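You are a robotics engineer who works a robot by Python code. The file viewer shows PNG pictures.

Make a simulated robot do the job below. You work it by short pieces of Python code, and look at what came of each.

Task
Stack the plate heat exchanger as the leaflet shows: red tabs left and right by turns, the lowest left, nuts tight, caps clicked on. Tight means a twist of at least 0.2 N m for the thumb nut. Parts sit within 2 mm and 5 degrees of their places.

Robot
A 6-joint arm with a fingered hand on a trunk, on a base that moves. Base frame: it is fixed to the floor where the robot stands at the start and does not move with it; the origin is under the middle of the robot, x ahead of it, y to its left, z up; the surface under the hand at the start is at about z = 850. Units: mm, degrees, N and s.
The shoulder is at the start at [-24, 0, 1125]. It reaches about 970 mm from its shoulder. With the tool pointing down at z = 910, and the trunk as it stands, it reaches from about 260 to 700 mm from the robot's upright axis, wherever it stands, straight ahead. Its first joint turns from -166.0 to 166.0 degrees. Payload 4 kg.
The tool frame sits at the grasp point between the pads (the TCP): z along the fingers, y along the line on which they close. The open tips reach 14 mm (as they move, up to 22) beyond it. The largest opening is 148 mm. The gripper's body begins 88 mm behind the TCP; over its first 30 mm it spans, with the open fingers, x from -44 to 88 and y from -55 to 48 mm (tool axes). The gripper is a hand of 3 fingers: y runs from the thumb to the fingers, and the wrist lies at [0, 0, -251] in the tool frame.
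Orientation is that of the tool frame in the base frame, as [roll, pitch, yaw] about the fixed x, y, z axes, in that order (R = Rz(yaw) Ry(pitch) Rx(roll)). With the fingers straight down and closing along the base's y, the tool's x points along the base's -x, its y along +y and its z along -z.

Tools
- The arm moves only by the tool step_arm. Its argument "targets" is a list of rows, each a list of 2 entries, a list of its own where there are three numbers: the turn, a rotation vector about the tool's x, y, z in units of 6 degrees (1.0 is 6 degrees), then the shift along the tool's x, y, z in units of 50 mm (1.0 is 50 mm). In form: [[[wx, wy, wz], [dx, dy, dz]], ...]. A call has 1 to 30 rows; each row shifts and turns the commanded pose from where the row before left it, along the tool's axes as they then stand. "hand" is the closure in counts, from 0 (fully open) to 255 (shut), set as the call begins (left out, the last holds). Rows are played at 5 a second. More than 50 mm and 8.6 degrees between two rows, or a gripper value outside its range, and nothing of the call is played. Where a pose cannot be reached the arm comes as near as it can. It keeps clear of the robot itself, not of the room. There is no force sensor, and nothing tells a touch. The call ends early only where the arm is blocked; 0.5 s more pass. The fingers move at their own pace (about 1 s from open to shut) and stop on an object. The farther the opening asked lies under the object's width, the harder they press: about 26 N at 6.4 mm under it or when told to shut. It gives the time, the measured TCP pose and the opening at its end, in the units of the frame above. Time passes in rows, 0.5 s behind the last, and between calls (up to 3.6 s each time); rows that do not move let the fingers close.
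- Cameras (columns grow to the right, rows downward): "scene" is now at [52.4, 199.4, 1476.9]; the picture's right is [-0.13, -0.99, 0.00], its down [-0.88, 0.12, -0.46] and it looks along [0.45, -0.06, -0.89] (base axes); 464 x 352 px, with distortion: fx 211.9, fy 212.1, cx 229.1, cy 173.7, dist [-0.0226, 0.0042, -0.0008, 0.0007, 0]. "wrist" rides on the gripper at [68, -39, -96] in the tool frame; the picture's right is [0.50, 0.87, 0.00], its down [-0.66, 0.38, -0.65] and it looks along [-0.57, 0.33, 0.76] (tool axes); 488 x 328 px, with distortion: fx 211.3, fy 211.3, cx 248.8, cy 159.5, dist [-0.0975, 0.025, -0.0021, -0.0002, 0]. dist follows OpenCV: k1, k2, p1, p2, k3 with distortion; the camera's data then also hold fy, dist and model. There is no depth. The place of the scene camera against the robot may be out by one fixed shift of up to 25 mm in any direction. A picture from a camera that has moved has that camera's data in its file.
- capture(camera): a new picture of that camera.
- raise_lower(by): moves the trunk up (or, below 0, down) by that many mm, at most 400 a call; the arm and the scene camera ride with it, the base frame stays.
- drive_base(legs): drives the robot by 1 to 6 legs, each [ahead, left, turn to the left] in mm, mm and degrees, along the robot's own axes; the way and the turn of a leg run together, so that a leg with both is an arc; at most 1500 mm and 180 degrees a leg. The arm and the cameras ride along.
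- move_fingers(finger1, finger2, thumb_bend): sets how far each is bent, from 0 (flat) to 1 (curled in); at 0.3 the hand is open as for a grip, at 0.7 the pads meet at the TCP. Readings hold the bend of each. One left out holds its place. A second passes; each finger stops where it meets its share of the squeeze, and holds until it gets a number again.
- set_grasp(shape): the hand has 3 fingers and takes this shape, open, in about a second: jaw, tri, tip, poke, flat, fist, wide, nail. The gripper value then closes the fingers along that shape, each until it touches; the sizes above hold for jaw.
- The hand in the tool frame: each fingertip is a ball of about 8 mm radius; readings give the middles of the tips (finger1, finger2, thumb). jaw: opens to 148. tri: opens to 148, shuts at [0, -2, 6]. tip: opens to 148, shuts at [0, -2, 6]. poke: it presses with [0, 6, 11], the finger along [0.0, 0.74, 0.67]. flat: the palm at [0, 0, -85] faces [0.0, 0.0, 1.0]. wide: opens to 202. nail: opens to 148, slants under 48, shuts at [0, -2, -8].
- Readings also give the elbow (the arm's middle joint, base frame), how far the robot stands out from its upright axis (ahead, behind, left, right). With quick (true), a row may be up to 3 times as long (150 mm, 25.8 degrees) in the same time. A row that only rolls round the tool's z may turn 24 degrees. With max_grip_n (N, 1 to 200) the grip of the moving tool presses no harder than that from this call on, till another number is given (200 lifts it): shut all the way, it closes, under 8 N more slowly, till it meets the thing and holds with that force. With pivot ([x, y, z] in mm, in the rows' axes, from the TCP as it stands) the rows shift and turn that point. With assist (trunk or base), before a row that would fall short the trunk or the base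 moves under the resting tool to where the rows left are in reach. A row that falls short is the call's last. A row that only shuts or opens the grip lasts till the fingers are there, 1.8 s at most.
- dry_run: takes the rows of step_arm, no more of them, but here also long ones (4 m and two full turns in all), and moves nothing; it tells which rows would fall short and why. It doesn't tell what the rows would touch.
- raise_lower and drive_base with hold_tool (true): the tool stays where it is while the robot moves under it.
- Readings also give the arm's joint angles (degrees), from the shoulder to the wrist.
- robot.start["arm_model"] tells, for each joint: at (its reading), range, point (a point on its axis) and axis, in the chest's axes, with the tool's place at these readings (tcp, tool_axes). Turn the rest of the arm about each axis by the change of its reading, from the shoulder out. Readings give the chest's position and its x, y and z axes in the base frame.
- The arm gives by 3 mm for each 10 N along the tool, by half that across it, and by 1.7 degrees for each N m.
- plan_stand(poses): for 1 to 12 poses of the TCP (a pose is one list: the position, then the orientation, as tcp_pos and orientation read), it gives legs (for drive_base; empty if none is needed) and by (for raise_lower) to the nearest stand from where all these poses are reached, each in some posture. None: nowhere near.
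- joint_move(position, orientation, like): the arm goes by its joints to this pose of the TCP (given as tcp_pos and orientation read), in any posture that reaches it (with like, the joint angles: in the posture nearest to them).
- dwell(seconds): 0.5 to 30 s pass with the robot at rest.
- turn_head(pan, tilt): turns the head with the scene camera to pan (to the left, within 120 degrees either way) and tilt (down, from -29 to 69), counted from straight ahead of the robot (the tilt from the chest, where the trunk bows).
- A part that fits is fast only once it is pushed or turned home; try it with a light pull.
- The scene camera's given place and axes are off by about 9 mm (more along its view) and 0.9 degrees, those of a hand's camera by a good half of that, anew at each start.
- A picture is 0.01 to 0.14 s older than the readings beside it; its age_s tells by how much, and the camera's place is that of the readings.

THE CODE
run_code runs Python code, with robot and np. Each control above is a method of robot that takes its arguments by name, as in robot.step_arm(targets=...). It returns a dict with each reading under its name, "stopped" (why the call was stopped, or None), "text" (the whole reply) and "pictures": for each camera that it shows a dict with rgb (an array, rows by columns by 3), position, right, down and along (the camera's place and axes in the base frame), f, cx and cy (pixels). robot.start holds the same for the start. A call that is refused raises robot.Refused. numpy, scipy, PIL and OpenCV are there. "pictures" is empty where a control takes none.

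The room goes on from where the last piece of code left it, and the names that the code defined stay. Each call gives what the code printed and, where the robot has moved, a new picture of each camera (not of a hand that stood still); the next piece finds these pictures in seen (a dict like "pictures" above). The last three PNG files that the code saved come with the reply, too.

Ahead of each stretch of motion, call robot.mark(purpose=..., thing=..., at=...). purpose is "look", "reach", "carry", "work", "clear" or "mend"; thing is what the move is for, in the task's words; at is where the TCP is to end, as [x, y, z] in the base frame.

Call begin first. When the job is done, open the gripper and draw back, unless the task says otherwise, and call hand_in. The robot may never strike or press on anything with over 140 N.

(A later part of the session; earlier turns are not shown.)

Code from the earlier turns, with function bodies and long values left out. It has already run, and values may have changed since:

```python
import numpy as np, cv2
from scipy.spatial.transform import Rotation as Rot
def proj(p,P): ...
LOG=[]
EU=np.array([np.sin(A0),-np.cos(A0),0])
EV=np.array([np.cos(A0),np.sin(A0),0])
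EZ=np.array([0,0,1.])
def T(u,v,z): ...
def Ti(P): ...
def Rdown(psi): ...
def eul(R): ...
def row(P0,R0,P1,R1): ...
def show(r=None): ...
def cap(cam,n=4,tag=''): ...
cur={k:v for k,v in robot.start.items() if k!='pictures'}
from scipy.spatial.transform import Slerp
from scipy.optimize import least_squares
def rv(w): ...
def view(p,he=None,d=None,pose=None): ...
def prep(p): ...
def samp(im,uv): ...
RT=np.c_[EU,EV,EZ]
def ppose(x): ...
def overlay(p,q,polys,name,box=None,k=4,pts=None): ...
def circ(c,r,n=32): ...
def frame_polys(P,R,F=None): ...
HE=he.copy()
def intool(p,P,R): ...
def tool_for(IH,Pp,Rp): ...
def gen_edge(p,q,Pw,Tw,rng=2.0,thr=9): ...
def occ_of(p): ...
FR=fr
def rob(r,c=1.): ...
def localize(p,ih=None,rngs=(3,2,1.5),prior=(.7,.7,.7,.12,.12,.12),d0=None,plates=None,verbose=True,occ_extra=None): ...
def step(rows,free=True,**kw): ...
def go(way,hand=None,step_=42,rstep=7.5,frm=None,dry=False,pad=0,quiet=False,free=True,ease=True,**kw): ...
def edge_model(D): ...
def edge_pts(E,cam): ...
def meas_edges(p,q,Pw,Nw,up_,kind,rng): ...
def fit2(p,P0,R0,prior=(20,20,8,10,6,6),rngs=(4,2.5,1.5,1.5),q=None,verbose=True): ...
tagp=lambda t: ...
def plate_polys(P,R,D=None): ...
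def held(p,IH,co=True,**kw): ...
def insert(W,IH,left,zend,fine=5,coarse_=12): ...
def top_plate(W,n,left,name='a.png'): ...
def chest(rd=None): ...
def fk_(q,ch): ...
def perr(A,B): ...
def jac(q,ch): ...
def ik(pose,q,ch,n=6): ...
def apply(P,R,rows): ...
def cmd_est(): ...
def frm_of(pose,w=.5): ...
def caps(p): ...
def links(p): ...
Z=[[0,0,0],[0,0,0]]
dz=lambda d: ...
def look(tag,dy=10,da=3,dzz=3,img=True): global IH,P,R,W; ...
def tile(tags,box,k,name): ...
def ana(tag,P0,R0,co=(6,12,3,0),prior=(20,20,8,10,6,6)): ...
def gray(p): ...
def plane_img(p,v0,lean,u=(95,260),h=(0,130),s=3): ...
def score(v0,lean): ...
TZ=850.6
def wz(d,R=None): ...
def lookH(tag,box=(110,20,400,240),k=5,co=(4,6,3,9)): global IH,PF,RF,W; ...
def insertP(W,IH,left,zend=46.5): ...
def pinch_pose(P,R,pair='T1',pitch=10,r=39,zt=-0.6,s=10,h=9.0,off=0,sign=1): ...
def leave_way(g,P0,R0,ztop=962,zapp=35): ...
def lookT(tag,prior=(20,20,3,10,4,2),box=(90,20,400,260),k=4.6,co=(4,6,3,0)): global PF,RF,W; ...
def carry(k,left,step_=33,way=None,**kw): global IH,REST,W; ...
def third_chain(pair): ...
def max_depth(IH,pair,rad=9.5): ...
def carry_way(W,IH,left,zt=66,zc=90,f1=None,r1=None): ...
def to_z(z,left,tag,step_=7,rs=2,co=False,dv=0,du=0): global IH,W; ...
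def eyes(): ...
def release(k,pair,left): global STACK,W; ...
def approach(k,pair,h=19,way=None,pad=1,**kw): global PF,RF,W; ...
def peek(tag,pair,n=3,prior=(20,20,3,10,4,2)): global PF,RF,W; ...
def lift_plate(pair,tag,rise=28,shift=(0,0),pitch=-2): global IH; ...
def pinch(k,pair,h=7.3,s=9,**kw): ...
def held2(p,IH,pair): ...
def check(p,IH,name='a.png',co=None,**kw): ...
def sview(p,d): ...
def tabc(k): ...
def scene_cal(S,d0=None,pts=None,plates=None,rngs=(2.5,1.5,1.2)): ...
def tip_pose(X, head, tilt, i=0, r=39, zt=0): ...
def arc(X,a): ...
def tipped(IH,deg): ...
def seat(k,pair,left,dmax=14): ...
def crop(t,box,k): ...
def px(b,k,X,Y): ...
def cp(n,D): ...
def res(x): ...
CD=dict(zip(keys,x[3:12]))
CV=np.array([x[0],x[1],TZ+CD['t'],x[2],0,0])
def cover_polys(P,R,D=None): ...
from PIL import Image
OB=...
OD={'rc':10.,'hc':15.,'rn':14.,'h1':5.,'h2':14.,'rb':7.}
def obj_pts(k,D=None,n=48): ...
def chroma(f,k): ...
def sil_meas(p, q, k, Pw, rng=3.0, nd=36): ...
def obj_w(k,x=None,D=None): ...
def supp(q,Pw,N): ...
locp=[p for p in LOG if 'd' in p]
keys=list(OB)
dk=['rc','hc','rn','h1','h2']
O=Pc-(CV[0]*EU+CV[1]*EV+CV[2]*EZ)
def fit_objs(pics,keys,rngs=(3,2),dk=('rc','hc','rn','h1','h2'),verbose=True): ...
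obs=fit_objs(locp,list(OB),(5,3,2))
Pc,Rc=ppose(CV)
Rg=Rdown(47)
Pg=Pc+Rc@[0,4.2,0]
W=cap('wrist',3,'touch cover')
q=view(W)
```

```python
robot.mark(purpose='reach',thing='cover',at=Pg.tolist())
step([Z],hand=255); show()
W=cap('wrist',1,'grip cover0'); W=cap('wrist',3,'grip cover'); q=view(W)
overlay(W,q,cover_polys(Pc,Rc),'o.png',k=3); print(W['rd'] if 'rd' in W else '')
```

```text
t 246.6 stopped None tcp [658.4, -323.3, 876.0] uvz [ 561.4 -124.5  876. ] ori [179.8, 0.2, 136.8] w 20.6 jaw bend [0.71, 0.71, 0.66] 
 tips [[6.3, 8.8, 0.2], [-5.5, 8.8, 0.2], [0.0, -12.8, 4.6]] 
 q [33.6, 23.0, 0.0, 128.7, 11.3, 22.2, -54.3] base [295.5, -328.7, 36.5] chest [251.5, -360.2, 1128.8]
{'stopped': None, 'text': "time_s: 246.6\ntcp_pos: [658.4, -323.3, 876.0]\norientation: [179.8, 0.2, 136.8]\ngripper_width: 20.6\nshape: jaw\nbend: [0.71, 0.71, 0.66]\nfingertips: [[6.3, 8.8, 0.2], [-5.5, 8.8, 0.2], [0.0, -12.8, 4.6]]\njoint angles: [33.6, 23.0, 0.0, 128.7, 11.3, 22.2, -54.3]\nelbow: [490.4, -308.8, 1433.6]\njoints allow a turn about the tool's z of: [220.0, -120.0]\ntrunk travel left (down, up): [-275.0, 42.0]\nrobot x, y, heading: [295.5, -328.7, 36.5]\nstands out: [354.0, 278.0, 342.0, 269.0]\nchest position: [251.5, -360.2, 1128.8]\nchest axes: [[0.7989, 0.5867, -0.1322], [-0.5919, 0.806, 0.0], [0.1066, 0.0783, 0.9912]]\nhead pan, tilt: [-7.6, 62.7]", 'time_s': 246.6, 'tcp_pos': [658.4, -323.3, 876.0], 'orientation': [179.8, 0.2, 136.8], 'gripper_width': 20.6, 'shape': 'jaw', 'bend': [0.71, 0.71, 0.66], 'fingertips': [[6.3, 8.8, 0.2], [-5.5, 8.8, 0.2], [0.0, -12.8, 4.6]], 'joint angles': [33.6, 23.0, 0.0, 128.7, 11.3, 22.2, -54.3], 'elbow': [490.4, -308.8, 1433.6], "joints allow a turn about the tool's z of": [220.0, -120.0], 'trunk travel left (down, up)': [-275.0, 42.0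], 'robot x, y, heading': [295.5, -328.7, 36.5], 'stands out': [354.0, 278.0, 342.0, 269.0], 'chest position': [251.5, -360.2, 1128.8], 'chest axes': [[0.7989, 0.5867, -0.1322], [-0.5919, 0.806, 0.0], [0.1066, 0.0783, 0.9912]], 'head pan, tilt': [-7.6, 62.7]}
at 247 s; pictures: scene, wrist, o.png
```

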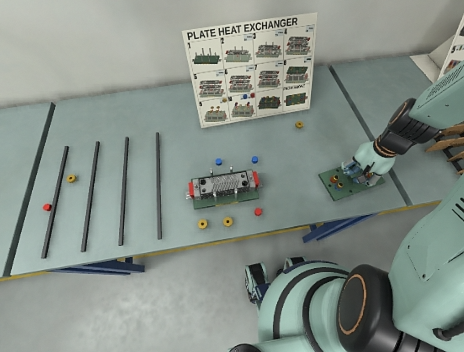

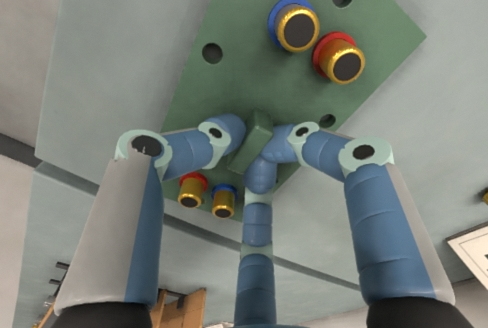

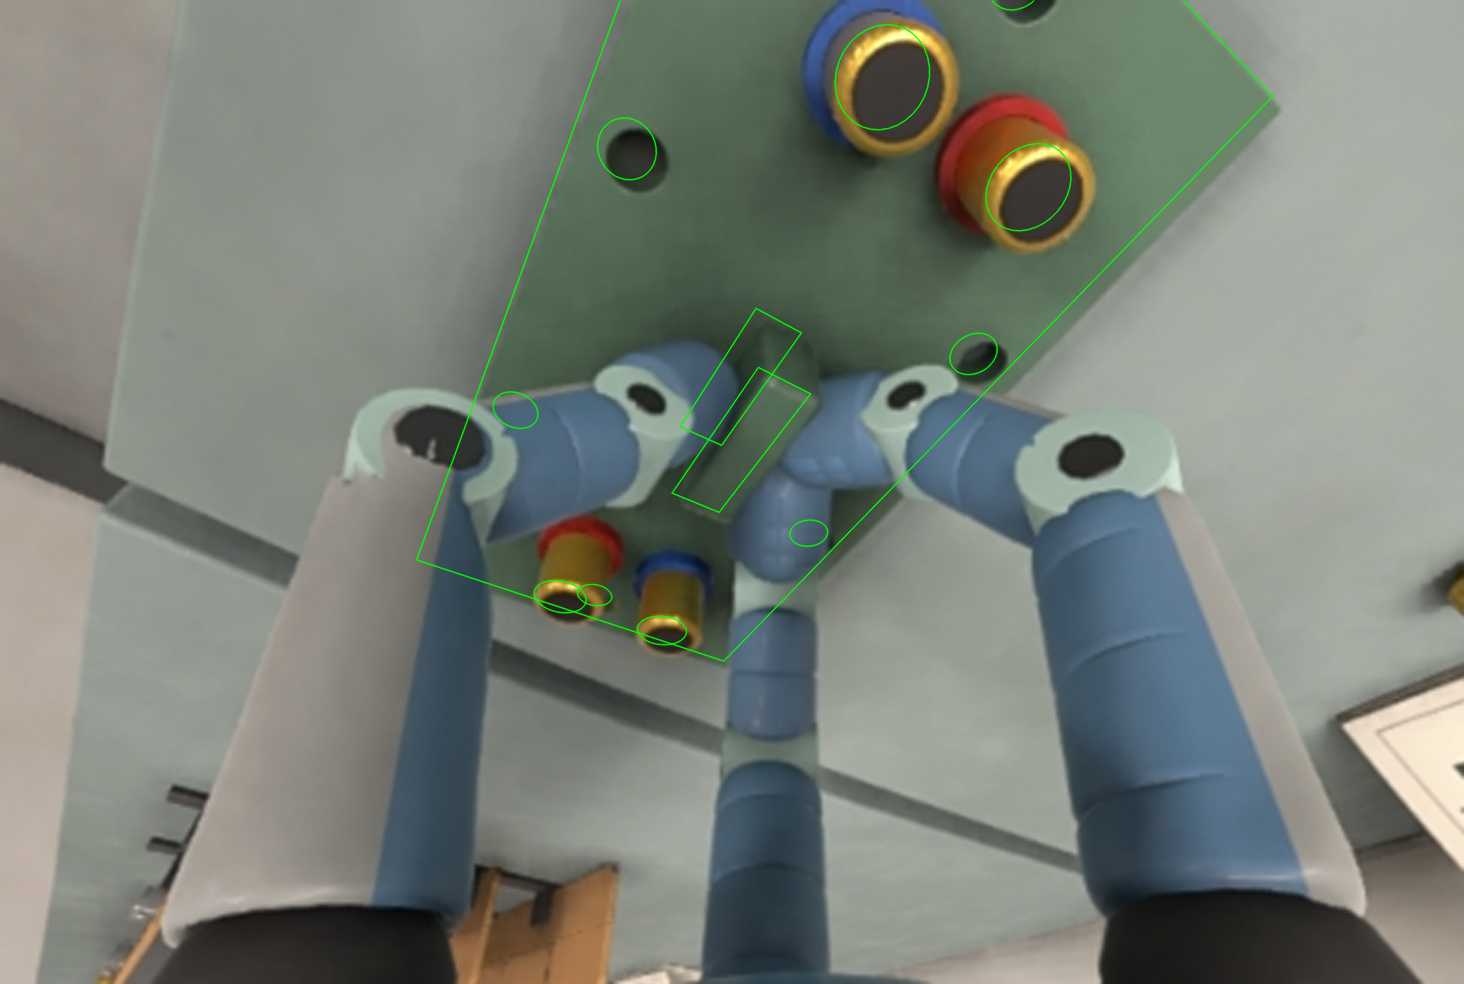

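```python
CD.update(rh=4.9,rd=5.8,hxp=81.,bx=30.,by=38.)
def cover_feats(D):
    P=[];Tn=[];Kd=[]
    for s in(1,-1):
        for x in np.linspace(-.97,.97,30): P.append([x*D['a'],s*D['b'],0]);Tn.append([1,0,0]);Kd.append('edge')
        for y in np.linspace(-.95,.95,16): P.append([s*D['a'],y*D['b'],0]);Tn.append([0,1,0]);Kd.append('edge')
    an=np.arange(16)*np.pi/8
    for sx in(1,-1):
        for sy in(1,-1):
            for a in an:
                e=np.array([np.cos(a),np.sin(a),0]); t=[-e[1],e[0],0]
                P.append(np.array([sx*D['bx'],sy*D['by'],0])+e*D['rh']);Tn.append(t);Kd.append('hole')
                P.append(np.array([sx*D['c'],sy*D['d'],D['ph']])+e*D['rd']);Tn.append(t);Kd.append('port')
    return np.array(P,float),np.array(Tn,float),np.array(Kd)
def cover_obs(p,q,P,R,rng):
    F,Tn,Kd=cover_feats(CD); i,U,N=gen_edge(p,q,P+F@R.T,Tn@R.T,rng); return i,U,N,Kd[i]
def fit_cover(p,ih0,rngs=(5,3,2),name=None,verbose=True):
    # pose of the cover in the tool frame from one wrist picture
    view(p); q=view(p,HE,pose=(np.zeros(3),np.eye(3))); P0,R0=ih0; x=np.zeros(6); F,Tn,Kd=cover_feats(CD)
    pose=lambda x:(P0+x[:3],rv(x[3:])@R0)
    for g in rngs:
        i,U,N,k=cover_obs(p,q,*pose(x),g)
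        def raw(x): P,R=pose(x); return ((proj(q,P+F[i]@R.T)-U)*N).sum(1)
        s=least_squares(lambda x:rob(raw(x)/.4,1 if g<3 else 3),x); x=s.x
    r=raw(x); sd=np.sqrt(np.diag(np.linalg.inv(s.jac.T@s.jac))); P,R=pose(x)
    if verbose: print('cover in tool',P.round(2),'rot',np.degrees(Rot.from_matrix(R@np.diag([-1,1,-1.])).as_rotvec()).round(2),'sd',sd.round(2),{str(a):(int((k==a).sum()),round(float(np.median(np.abs(r[k==a]))),2)) for a in set(k)})
    if name: overlay(p,q,cover_polys(P,R),name,k=3,pts=U)
    p['ih']=(P,R); return P,R
pics=[tagp(t) for t in('pre cover b','touch cover','grip cover')]
for p in pics:
    view(p); fit_cover(p,intool(p,Pc,Rc),name='o.png')
# refine the model
dk=['a','b','c','d','ph','rh','rd']
q0=[view(p,HE,pose=(np.zeros(3),np.eye(3))) for p in pics]
ob=[cover_obs(p,q,*p['ih'],2) for p,q in zip(pics,q0)]
def f_(x):
    D=dict(CD); D.update(zip(dk,x[:len(dk)])); F=cover_feats(D)[0]; r=[]
    for j,(p,q,(i,U,N,k)) in enumerate(zip(pics,q0,ob)):
        y=x[len(dk)+6*j:][:6]; P,R=p['ih'][0]+y[:3],rv(y[3:])@p['ih'][1]
        r.append(rob(((proj(q,P+F[i]@R.T)-U)*N).sum(1)/.4))
    return np.concatenate(r)
s_=least_squares(f_,np.r_[[CD[k] for k in dk],np.zeros(18)]); print(dict(zip(dk,s_.x[:7].round(2))),s_.x[7:].reshape(3,6).round(2))
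```

```text
cover in tool [-0.61 -3.81 50.64] rot [ 0.35  0.05 -0.1 ] sd [0.05 0.04 0.1  0.09 0.08 0.04] {'edge': (71, 0.18), 'port': (64, 0.17), 'hole': (64, 0.19)}
cover in tool [ 0.16 -3.36 15.59] rot [ 0.37 -0.01 -0.09] sd [0.04 0.04 0.07 0.07 0.06 0.04] {'edge': (52, 0.16), 'port': (64, 0.2), 'hole': (44, 0.08)}
cover in tool [ 0.31 -2.37 15.04] rot [ 0.29  0.01 -0.08] sd [0.04 0.04 0.07 0.08 0.06 0.04] {'edge': (45, 0.19), 'port': (64, 0.2), 'hole': (28, 0.16)}
{'a': np.float64(91.89), 'b': np.float64(47.79), 'c': np.float64(60.01), 'd': np.float64(12.98), 'ph': np.float64(20.07), 'rh': np.float64(4.88), 'rd': np.float64(5.82)} [[-0.09  0.07  0.19  0.1  -0.03 -0.03]
 [-0.05  0.05  0.09  0.1  -0.01 -0.02]
 [-0.07  0.07  0.1   0.08 -0.03 -0.02]]
at 247 s; pictures: o.png
```

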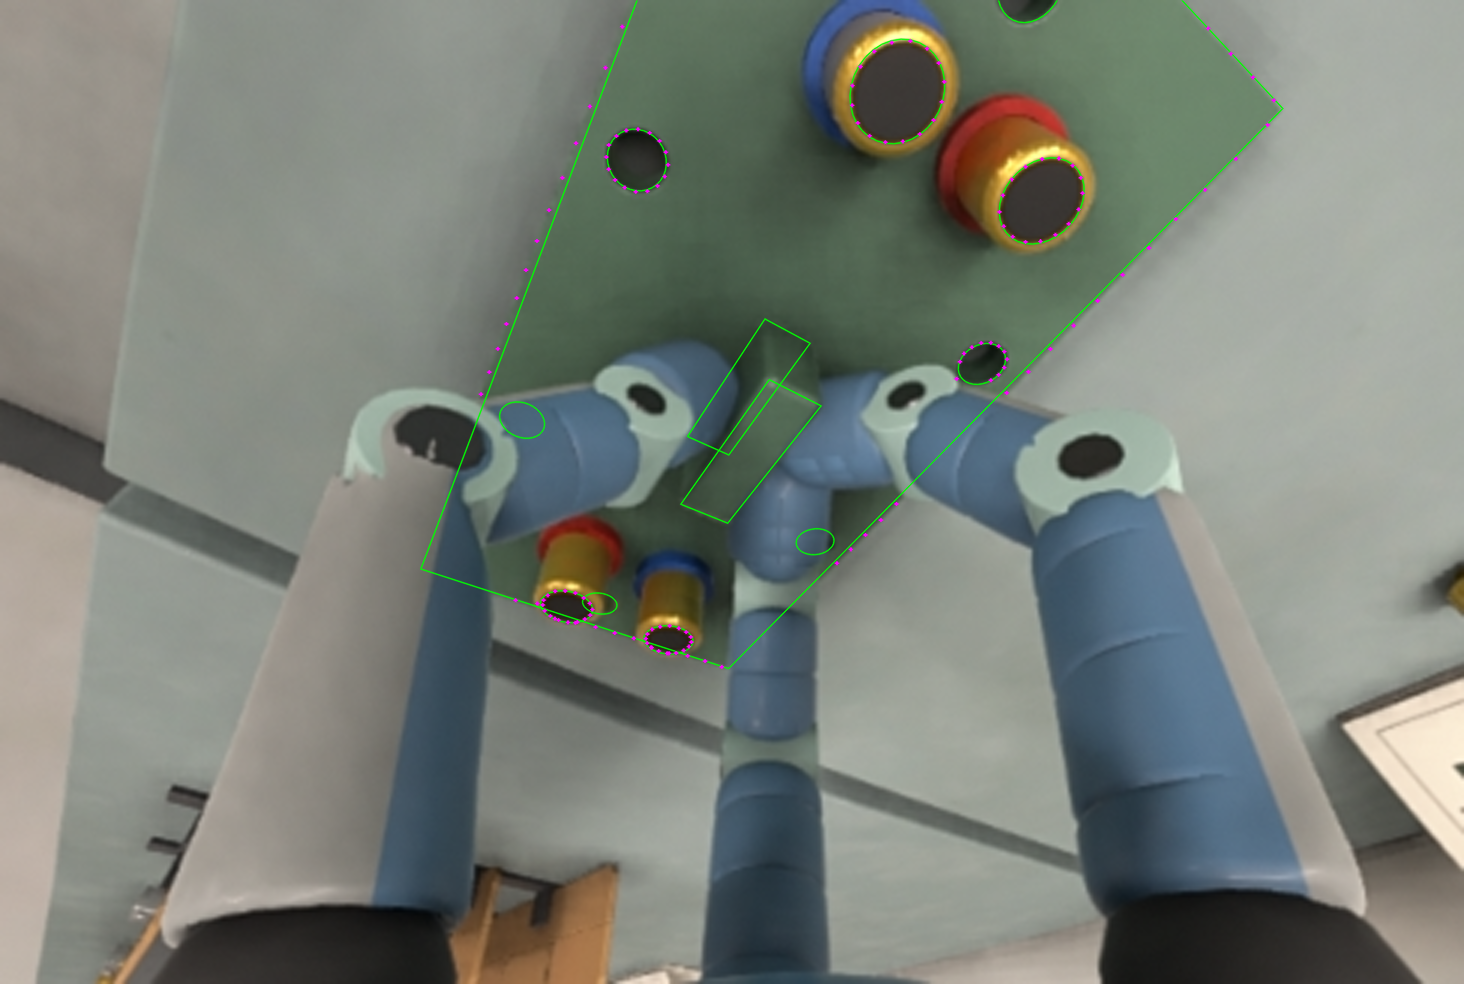

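```python
CD.update(a=92.,b=47.9,c=60.,d=13.,ph=20.,rh=4.88,rd=5.82)
P0,R0=cmd_est()
robot.mark(purpose='carry',thing='cover',at=(P0+[0,0,20]).tolist())
step([wz(3),wz(7),wz(10)]); show()
W=cap('wrist',3,'lift cover'); IH=fit_cover(W,tagp('grip cover')['ih'],rngs=(8,5,3,2),name='o.png')
```

```text
t 247.7 stopped None tcp [657.3, -322.7, 895.5] uvz [ 560.3 -125.1  895.5] ori [179.7, 0.0, 136.8] w 18.2 jaw bend [0.71, 0.71, 0.66] 
 tips [[5.9, 7.4, 1.9], [-7.5, 8.2, 1.0], [-0.7, -14.2, 6.4]] 
 q [33.8, 20.0, 0.0, 128.8, 10.3, 25.0, -53.5] base [295.4, -328.7, 36.5] chest [251.7, -360.3, 1128.8]
cover in tool [ 0.14 -3.74 16.48] rot [-0.5  -0.24  0.07] sd [0.03 0.04 0.06 0.08 0.05 0.04] {'edge': (43, 0.08), 'port': (64, 0.19), 'hole': (28, 0.19)}
at 248 s; pictures: scene, wrist, o.png
```

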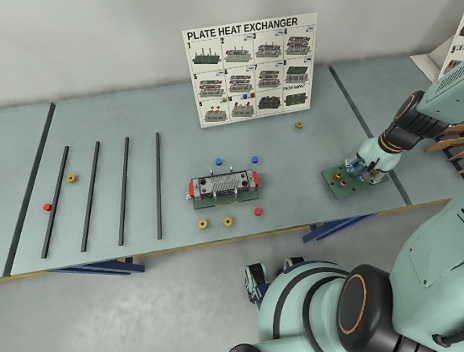

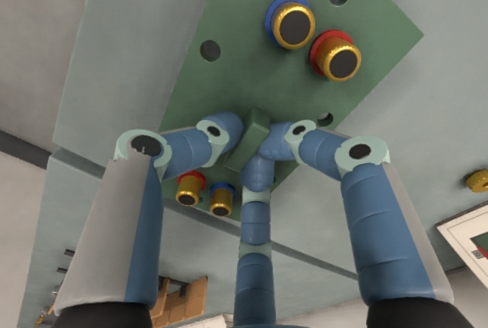

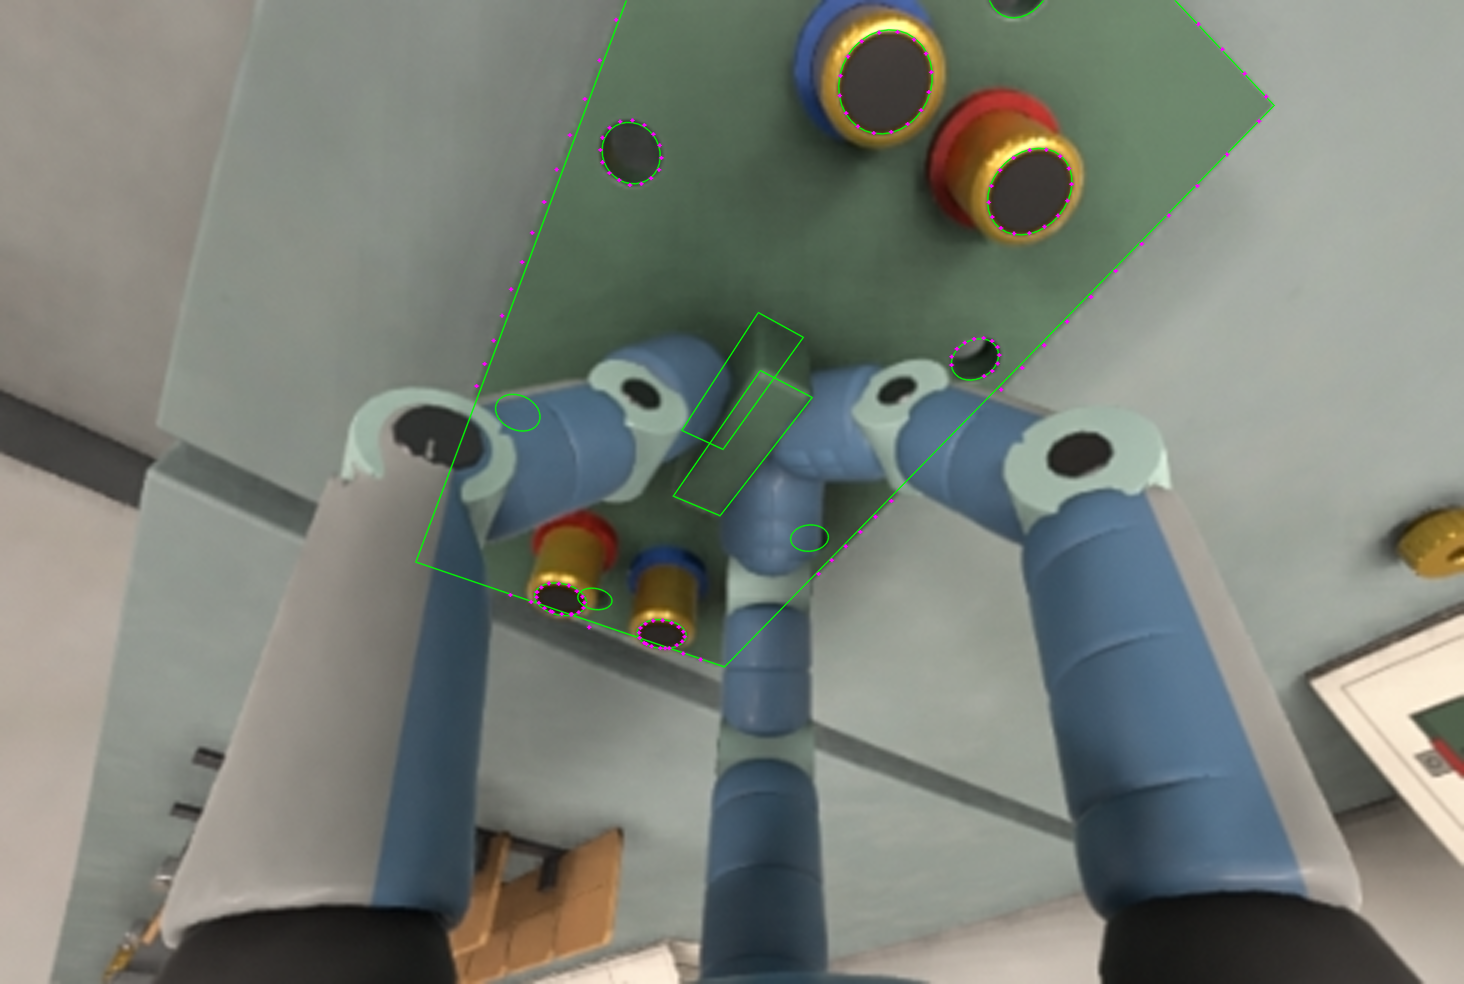

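```python
Pf,Rf=ppose(FR)
def cover_goal(ztop,off=(0,0)): return tool_for(IH,Pf+Rf@[off[0],off[1],ztop],Rf)
g=cover_goal(82); print(Ti(g[0]),eul(g[1]))
q=view(W,HE,pose=g)
polys=frame_polys(Pf,Rf)+[obj_w(k) for k in OB]
overlay(W,q,polys,'o.png',k=3)
P0,R0=cmd_est()
sl=Slerp([0,1],Rot.from_matrix([R0,g[1]]))
def mid(f,z): X=P0+(g[0]-P0)*f; X[2]=z; return X,sl(f).as_matrix()
way=[mid(.12,940),mid(.4,g[0][2]+12),mid(.85,g[0][2]+8),g]
go(way,frm=(P0,R0),dry=True,step=36)
```

```text
[154.75425844 -92.58439231 962.63197586] [-179.50190516   -0.23773029  127.54095784]
13 every row is in reach
at 248 s; pictures: scene, wrist, o.png
```

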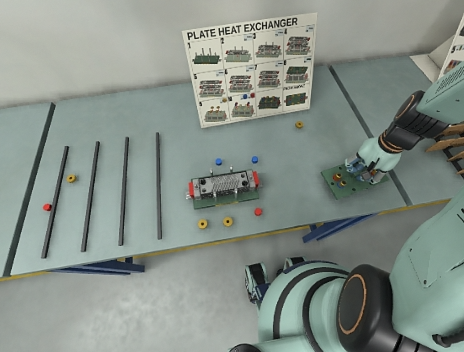

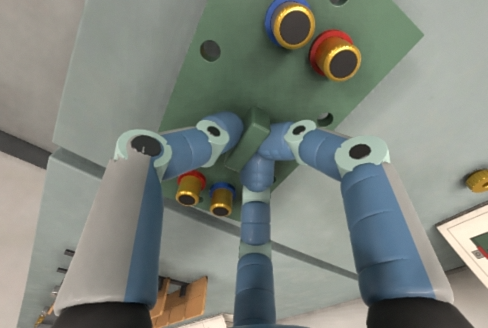

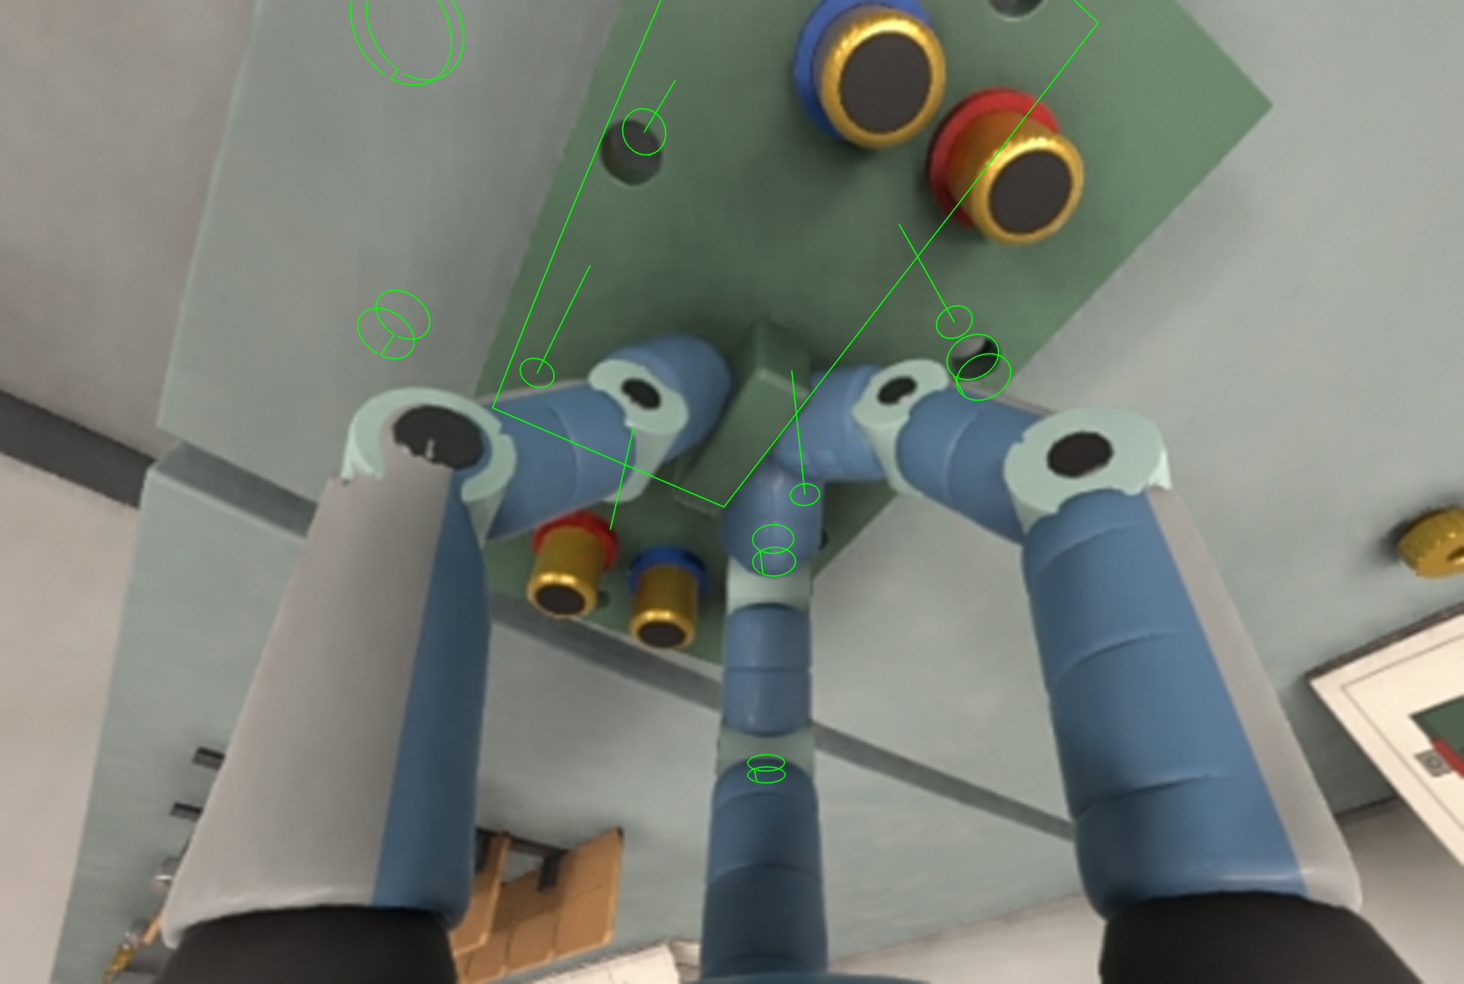

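```python
robot.mark(purpose='carry',thing='cover',at=g[0].tolist())
go(way,frm=(P0,R0),step=32,pad=1)
W=cap('wrist',4,'cover at tips'); IH=fit_cover(W,IH,rngs=(5,3,2))
q=view(W); overlay(W,q,frame_polys(Pf,Rf)+[obj_w(k) for k in OB],'o.png',k=3)
```

```text
t 251.4 stopped None tcp [440.0, 21.2, 963.6] uvz [154.8 -91.6 963.6] ori [-179.3, -0.3, 127.5] w 17.7 jaw bend [0.71, 0.71, 0.66] 
 tips [[7.2, 6.7, 0.6], [-7.4, 7.6, 0.8], [-0.7, -14.2, 6.4]] 
 q [-30.2, 13.0, 0.0, 123.1, -5.3, 37.9, 33.0] base [295.4, -328.7, 36.5] chest [251.6, -360.1, 1128.8]
 err uvz [0.08 0.95 0.97] rot [-0.07  0.2  -0.04]
cover in tool [ 0.24 -4.33 16.95] rot [ 0.3   0.08 -0.23] sd [0.03 0.04 0.06 0.08 0.05 0.04] {'edge': (45, 0.1), 'port': (64, 0.13), 'hole': (23, 0.15)}
at 251 s; pictures: scene, wrist, o.png
```

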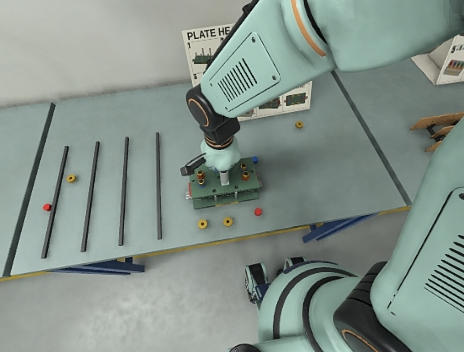

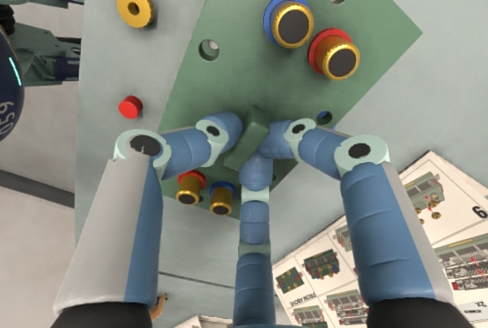

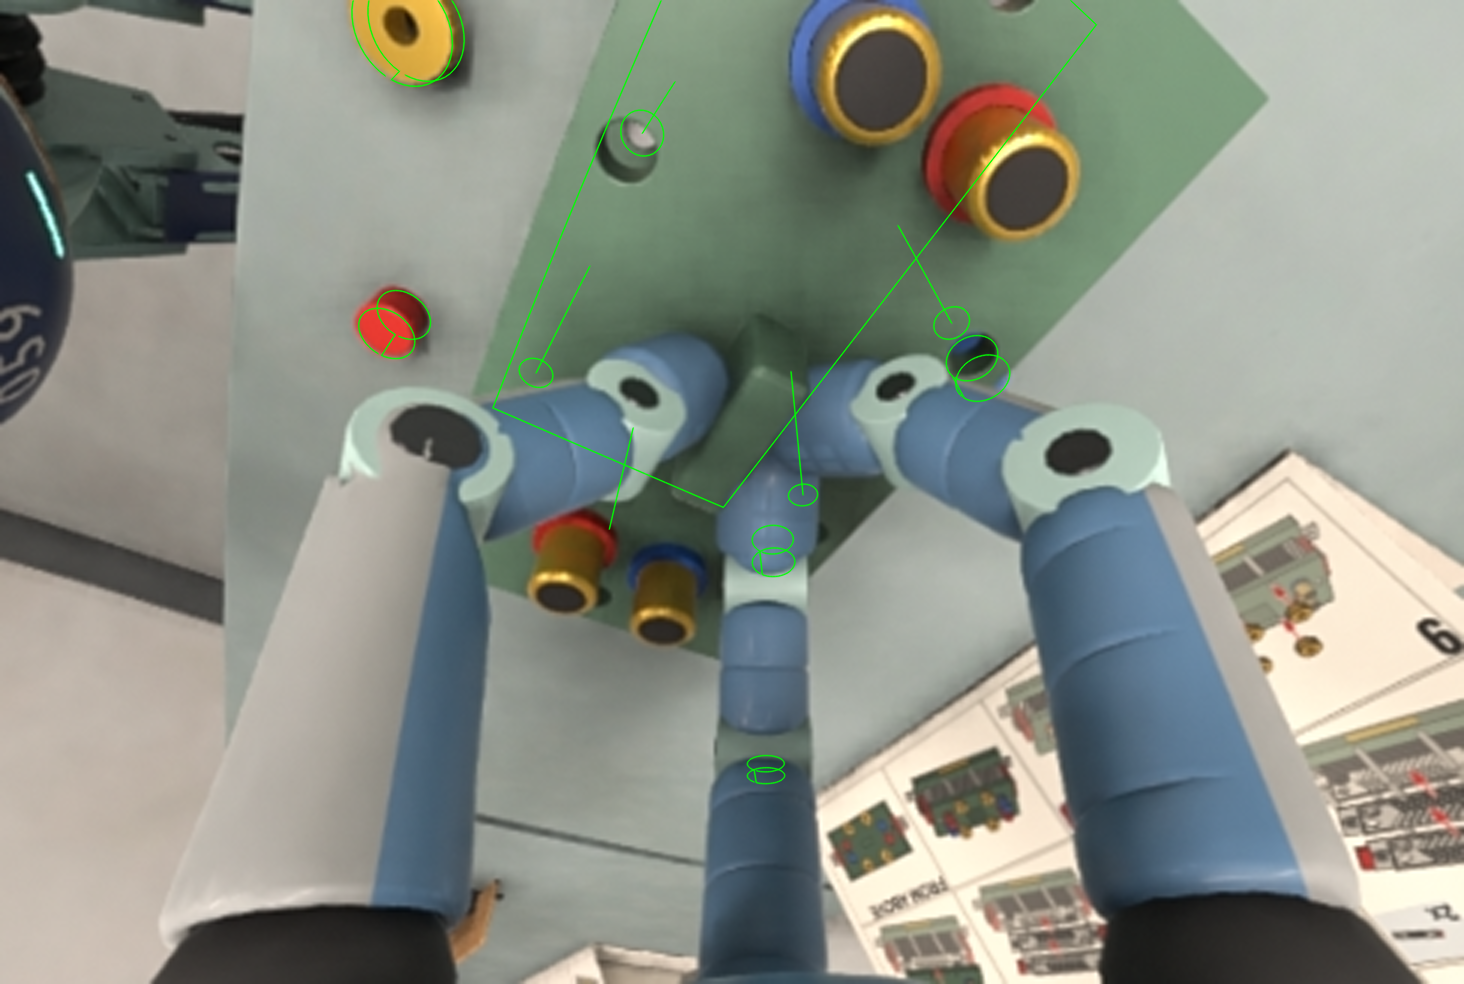

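```python
def loc_obj(p,keys,extra=None,prior=(.8,.8,.8,.15,.15,.15),rngs=(3,2)):
    view(p); d=np.zeros(6)
    for g_ in rngs:
        q=view(p,HE,d); ob=[(k,)+sil_meas(p,q,k,obj_w(k),g_) for k in keys]; ob=[o for o in ob if len(o[1])>=8]
        def f(x):
            d=x[:6]; q=view(p,HE,d); r=[d/np.array(prior),x[6:]/.3]
            for j,(k,N,h,X) in enumerate(ob): r.append(rob((supp(q,obj_w(k),N)-h+x[6+j])/.25)*3/np.sqrt(len(h)))
            if extra: r.append(np.concatenate([(proj(q,X)-uv)/sg for X,uv,sg in extra]))
            return np.concatenate(r)
        s=least_squares(f,np.r_[d,np.zeros(len(ob))]); d=s.x[:6]
    sd=np.sqrt(np.diag(np.linalg.inv(s.jac.T@s.jac)))
    print('loc d',d.round(2),'sd',sd[:6].round(2),[(o[0],len(o[1])) for o in ob])
    p['d2']=d; p['loc']=(p['tcp'][0]+d[:3],rv(d[3:])@p['tcp'][1]); return p['loc']
def cover_rel(p,ih):
    Pt,Rt=p['loc']; P=Rf.T@(Pt+Rt@ih[0]-Pf); Q=Rf.T@Rt@ih[1]
    print('cover in frame',P.round(2),'rot',np.degrees(Rot.from_matrix(Q).as_rotvec()).round(2),'holes',[(P+Q@[sx*30,sy*38,-10]-[sx*30,sy*38,65.5]).round(1).tolist() for sx in(-1,1) for sy in(-1,1)])
    return P,Q
loc_obj(W,['n2','r1']); cover_rel(W,IH)
q=view(W,HE,W['d2']); Pt,Rt=W['loc']
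P_,R_=Pt+Rt@IH[0],Rt@IH[1]
overlay(W,q,[Pf+circ((-30,-38,65.5),r)@Rf.T for r in(2.8,3.8)]+[P_+circ((-30,-38,z),4.9)@R_.T for z in(0,-10)],'o.png',box=(190,28,230,68),k=20)
overlay(W,q,[],'o2.png',box=(190,28,230,68),k=20)
```

```text
loc d [ 0.59  0.41  0.27  0.03 -0.02  0.19] sd [0.33 0.36 0.52 0.13 0.14 0.1 ] [('n2', 20), ('r1', 36)]
cover in frame [-0.59  0.45 82.21] rot [-1.01  0.32  0.5 ] holes [[-0.3, 0.0, 7.5], [-1.0, 0.0, 6.2], [-0.3, 0.5, 7.2], [-1.0, 0.5, 5.9]]
at 251 s; pictures: o.png, o2.png
```

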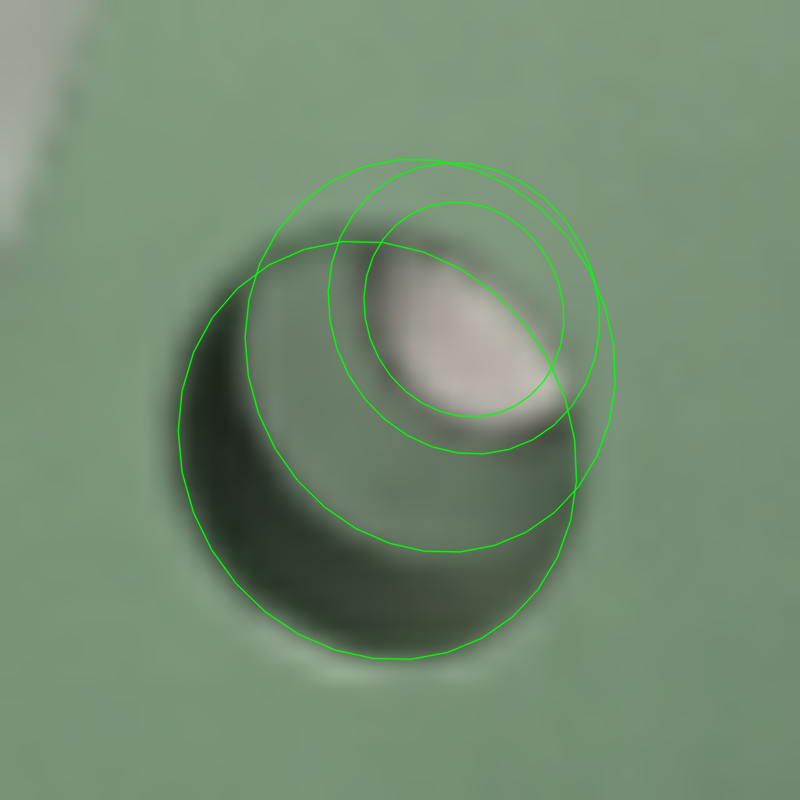

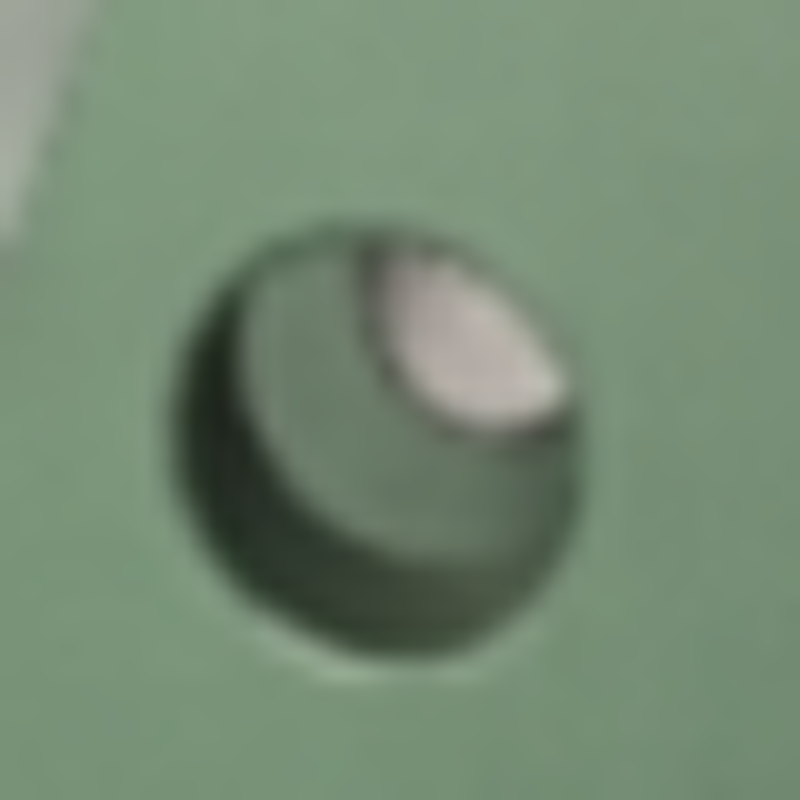

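```python
def rel_rows(frm,ways,**kw):
    # rows that take the localized pose frm through the given poses
    rows=[];P,R=frm
    for Pn,Rn in ways: rows.append([[float(x) for x in a] for a in row(P,R,Pn,Rn)]); P,R=Pn,Rn
    return rows
ways=[cover_goal(z) for z in (79.5,77.5,75.5,73,70)]
robot.mark(purpose='carry',thing='cover',at=cover_goal(51)[0].tolist())
step(rel_rows(W['loc'],ways)); show()
W=cap('wrist',4,'cover on bolts'); IH2=fit_cover(W,IH,rngs=(5,3,2)); loc_obj(W,['n2','r1']); cover_rel(W,IH2)
q=view(W,HE,W['d2']); overlay(W,q,frame_polys(Pf,Rf)+[obj_w(k) for k in OB],'o.png',k=3)
```

```text
t 252.6 stopped None tcp [438.1, 20.0, 950.1] uvz [154.6 -93.9 950.1] ori [179.5, 0.0, 127.1] w 17.7 jaw bend [0.71, 0.71, 0.66] 
 tips [[7.2, 6.7, 0.6], [-7.4, 7.6, 0.8], [-0.7, -14.2, 6.4]] 
 q [-30.7, 14.0, 0.0, 124.5, -7.3, 34.6, 35.7] base [295.4, -328.7, 36.5] chest [251.6, -359.9, 1128.8]
cover in tool [ 0.24 -4.32 16.96] rot [ 0.26  0.07 -0.24] sd [0.03 0.04 0.06 0.08 0.05 0.04] {'edge': (45, 0.15), 'port': (64, 0.15), 'hole': (26, 0.19)}
loc d [-0.1   0.46  0.1   0.05  0.04  0.18] sd [0.31 0.32 0.49 0.13 0.14 0.1 ] [('n2', 18), ('r1', 36)]
cover in frame [-0.78 -0.67 69.4 ] rot [ 0.26  0.11 -0.02] holes [[-0.8, -0.6, -6.2], [-0.8, -0.6, -5.9], [-0.8, -0.6, -6.3], [-0.8, -0.6, -6.0]]
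at 253 s; pictures: scene, wrist, o.png
```

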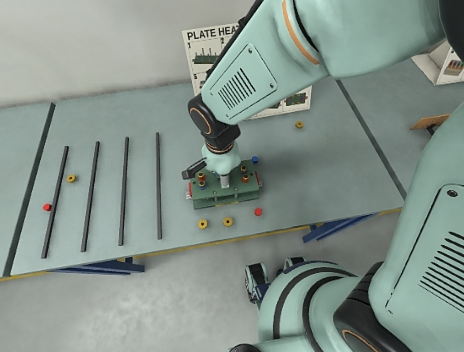

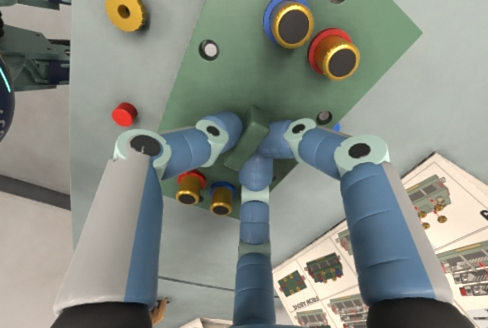

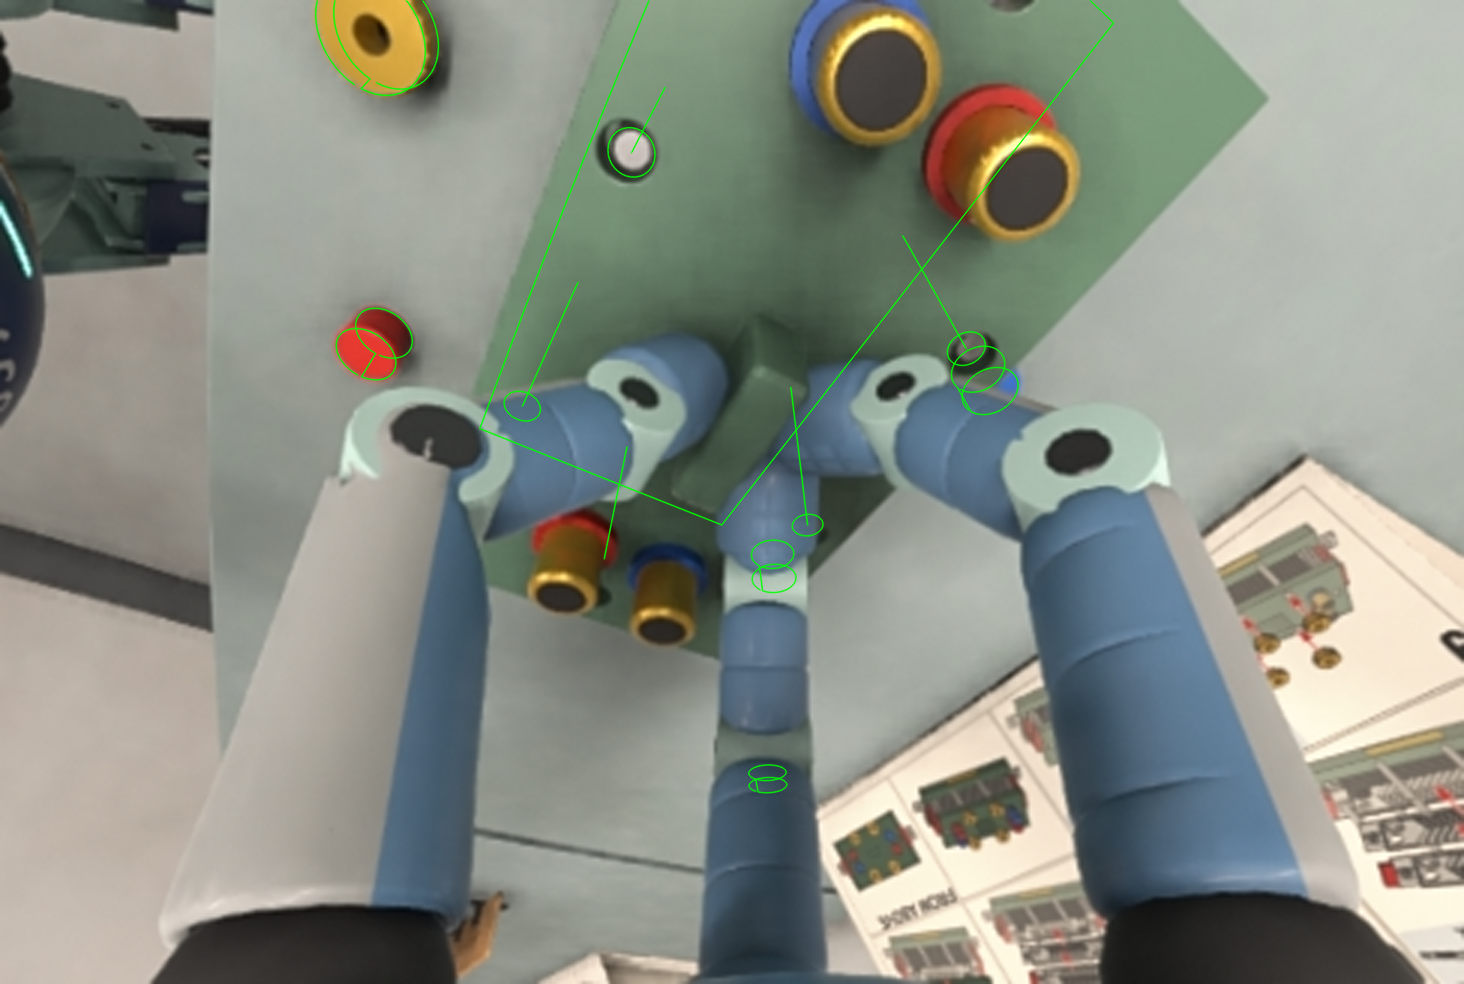

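```python
IH=IH2
ways=[cover_goal(z,(-.2,-.3)) for z in (67,64.5,62,58,54,51,49)]
step(rel_rows(W['loc'],ways),free=False); show()
W=cap('wrist',4,'cover down'); IH2=fit_cover(W,IH,rngs=(5,3,2)); loc_obj(W,['n2','r1']); cover_rel(W,IH2)
q=view(W,HE,W['d2']); overlay(W,q,frame_polys(Pf,Rf)+[obj_w(k) for k in OB],'o.png',k=3)
```

```text
t 254.2 stopped None tcp [439.4, 20.3, 931.3] uvz [155.2 -92.7 931.3] ori [179.7, 0.1, 127.0] w 17.6 jaw bend [0.71, 0.71, 0.66] 
 tips [[7.2, 6.7, 0.6], [-7.4, 7.6, 0.8], [-0.7, -14.2, 6.4]] 
 q [-30.4, 16.6, 0.0, 124.7, -7.8, 32.2, 36.1] base [295.5, -328.7, 36.5] chest [251.6, -360.2, 1128.9]
cover in tool [ 0.23 -4.38 16.89] rot [ 0.61  0.03 -0.33] sd [0.04 0.04 0.07 0.09 0.05 0.04] {'edge': (45, 0.07), 'port': (64, 0.18), 'hole': (19, 1.08)}
loc d [-0.77  0.48  0.54  0.03  0.1   0.22] sd [0.28 0.3  0.46 0.13 0.14 0.1 ] [('n2', 18), ('r1', 35)]
cover in frame [-0.32 -0.36 50.86] rot [-0.36 -0.05  0.09] holes [[-0.3, -0.5, -24.4], [-0.4, -0.5, -24.9], [-0.3, -0.4, -24.4], [-0.4, -0.4, -24.9]]
at 254 s; pictures: scene, wrist, o.png
```

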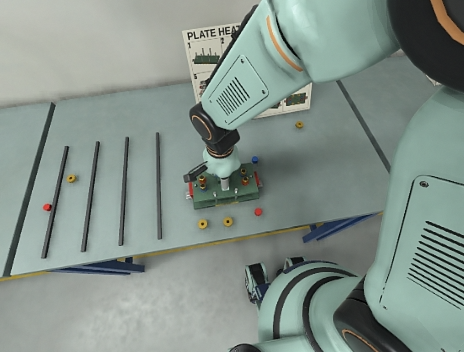

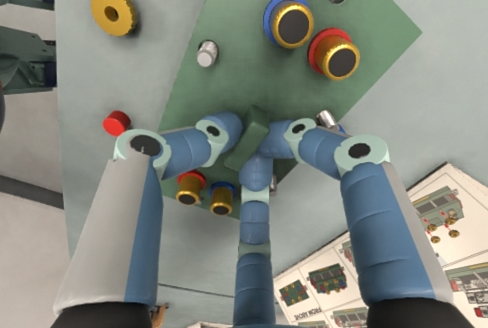

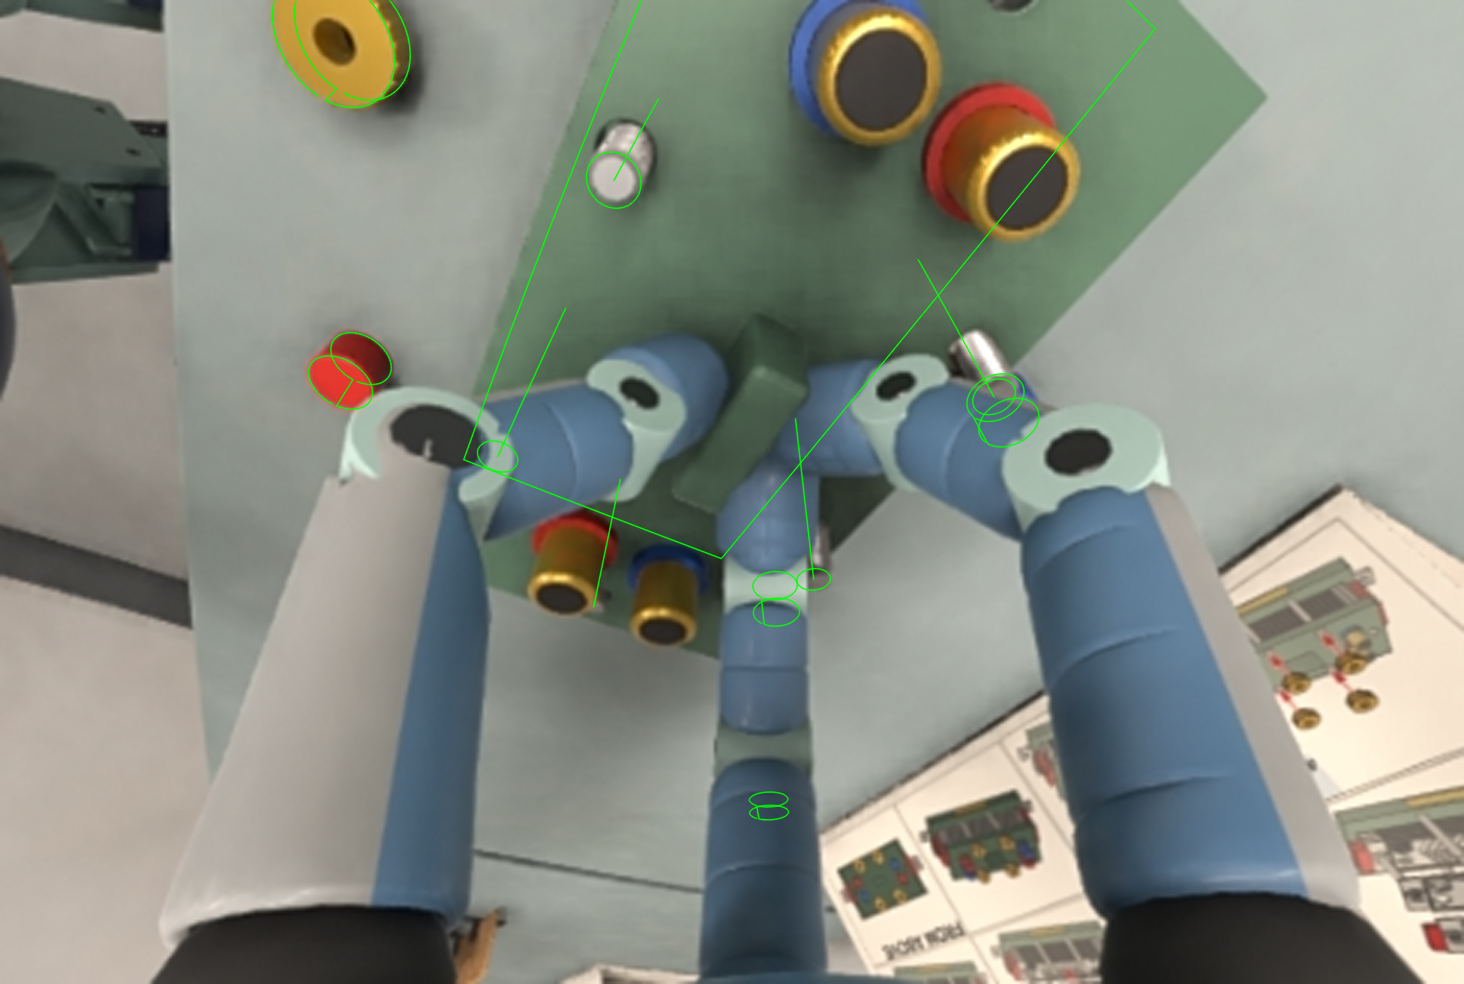

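```python
CVF=np.array([-0.3,-0.4,50.8])
a=Image.fromarray(tagp('cover down')['rgb']).crop((380,160,488,260)).rotate(150,Image.BICUBIC,expand=True); a=a.resize((a.width*6,a.height*6),Image.BICUBIC); a.save('a.png')
a=Image.fromarray(tagp('I released')['rgb']).crop((150,225,360,328)).rotate(180); a=a.resize((a.width*6,a.height*6),Image.BICUBIC); a.save('b.png')
BOLT={k:Pf+Rf@[sx*30,sy*38,65.5] for k,(sx,sy) in dict(BR=(1,1),FL=(-1,-1),FR=(1,-1),BL=(-1,1)).items()}
def obj_c(k,z=0): return T(OB[k][0],OB[k][1],TZ+z)
P0,R0=cmd_est(); print(Ti(P0))
g=(obj_c('n3',17+28),Rdown(134))
way=leave_way(g,P0,R0,ztop=975,zapp=35)
go(way,frm=(P0,R0),dry=True,step=42,rstep=8.2)
```

```text
[155.85997785 -92.82154806 930.10469553]
15 every row is in reach
at 254 s; pictures: scene, wrist, a.png, b.png
```

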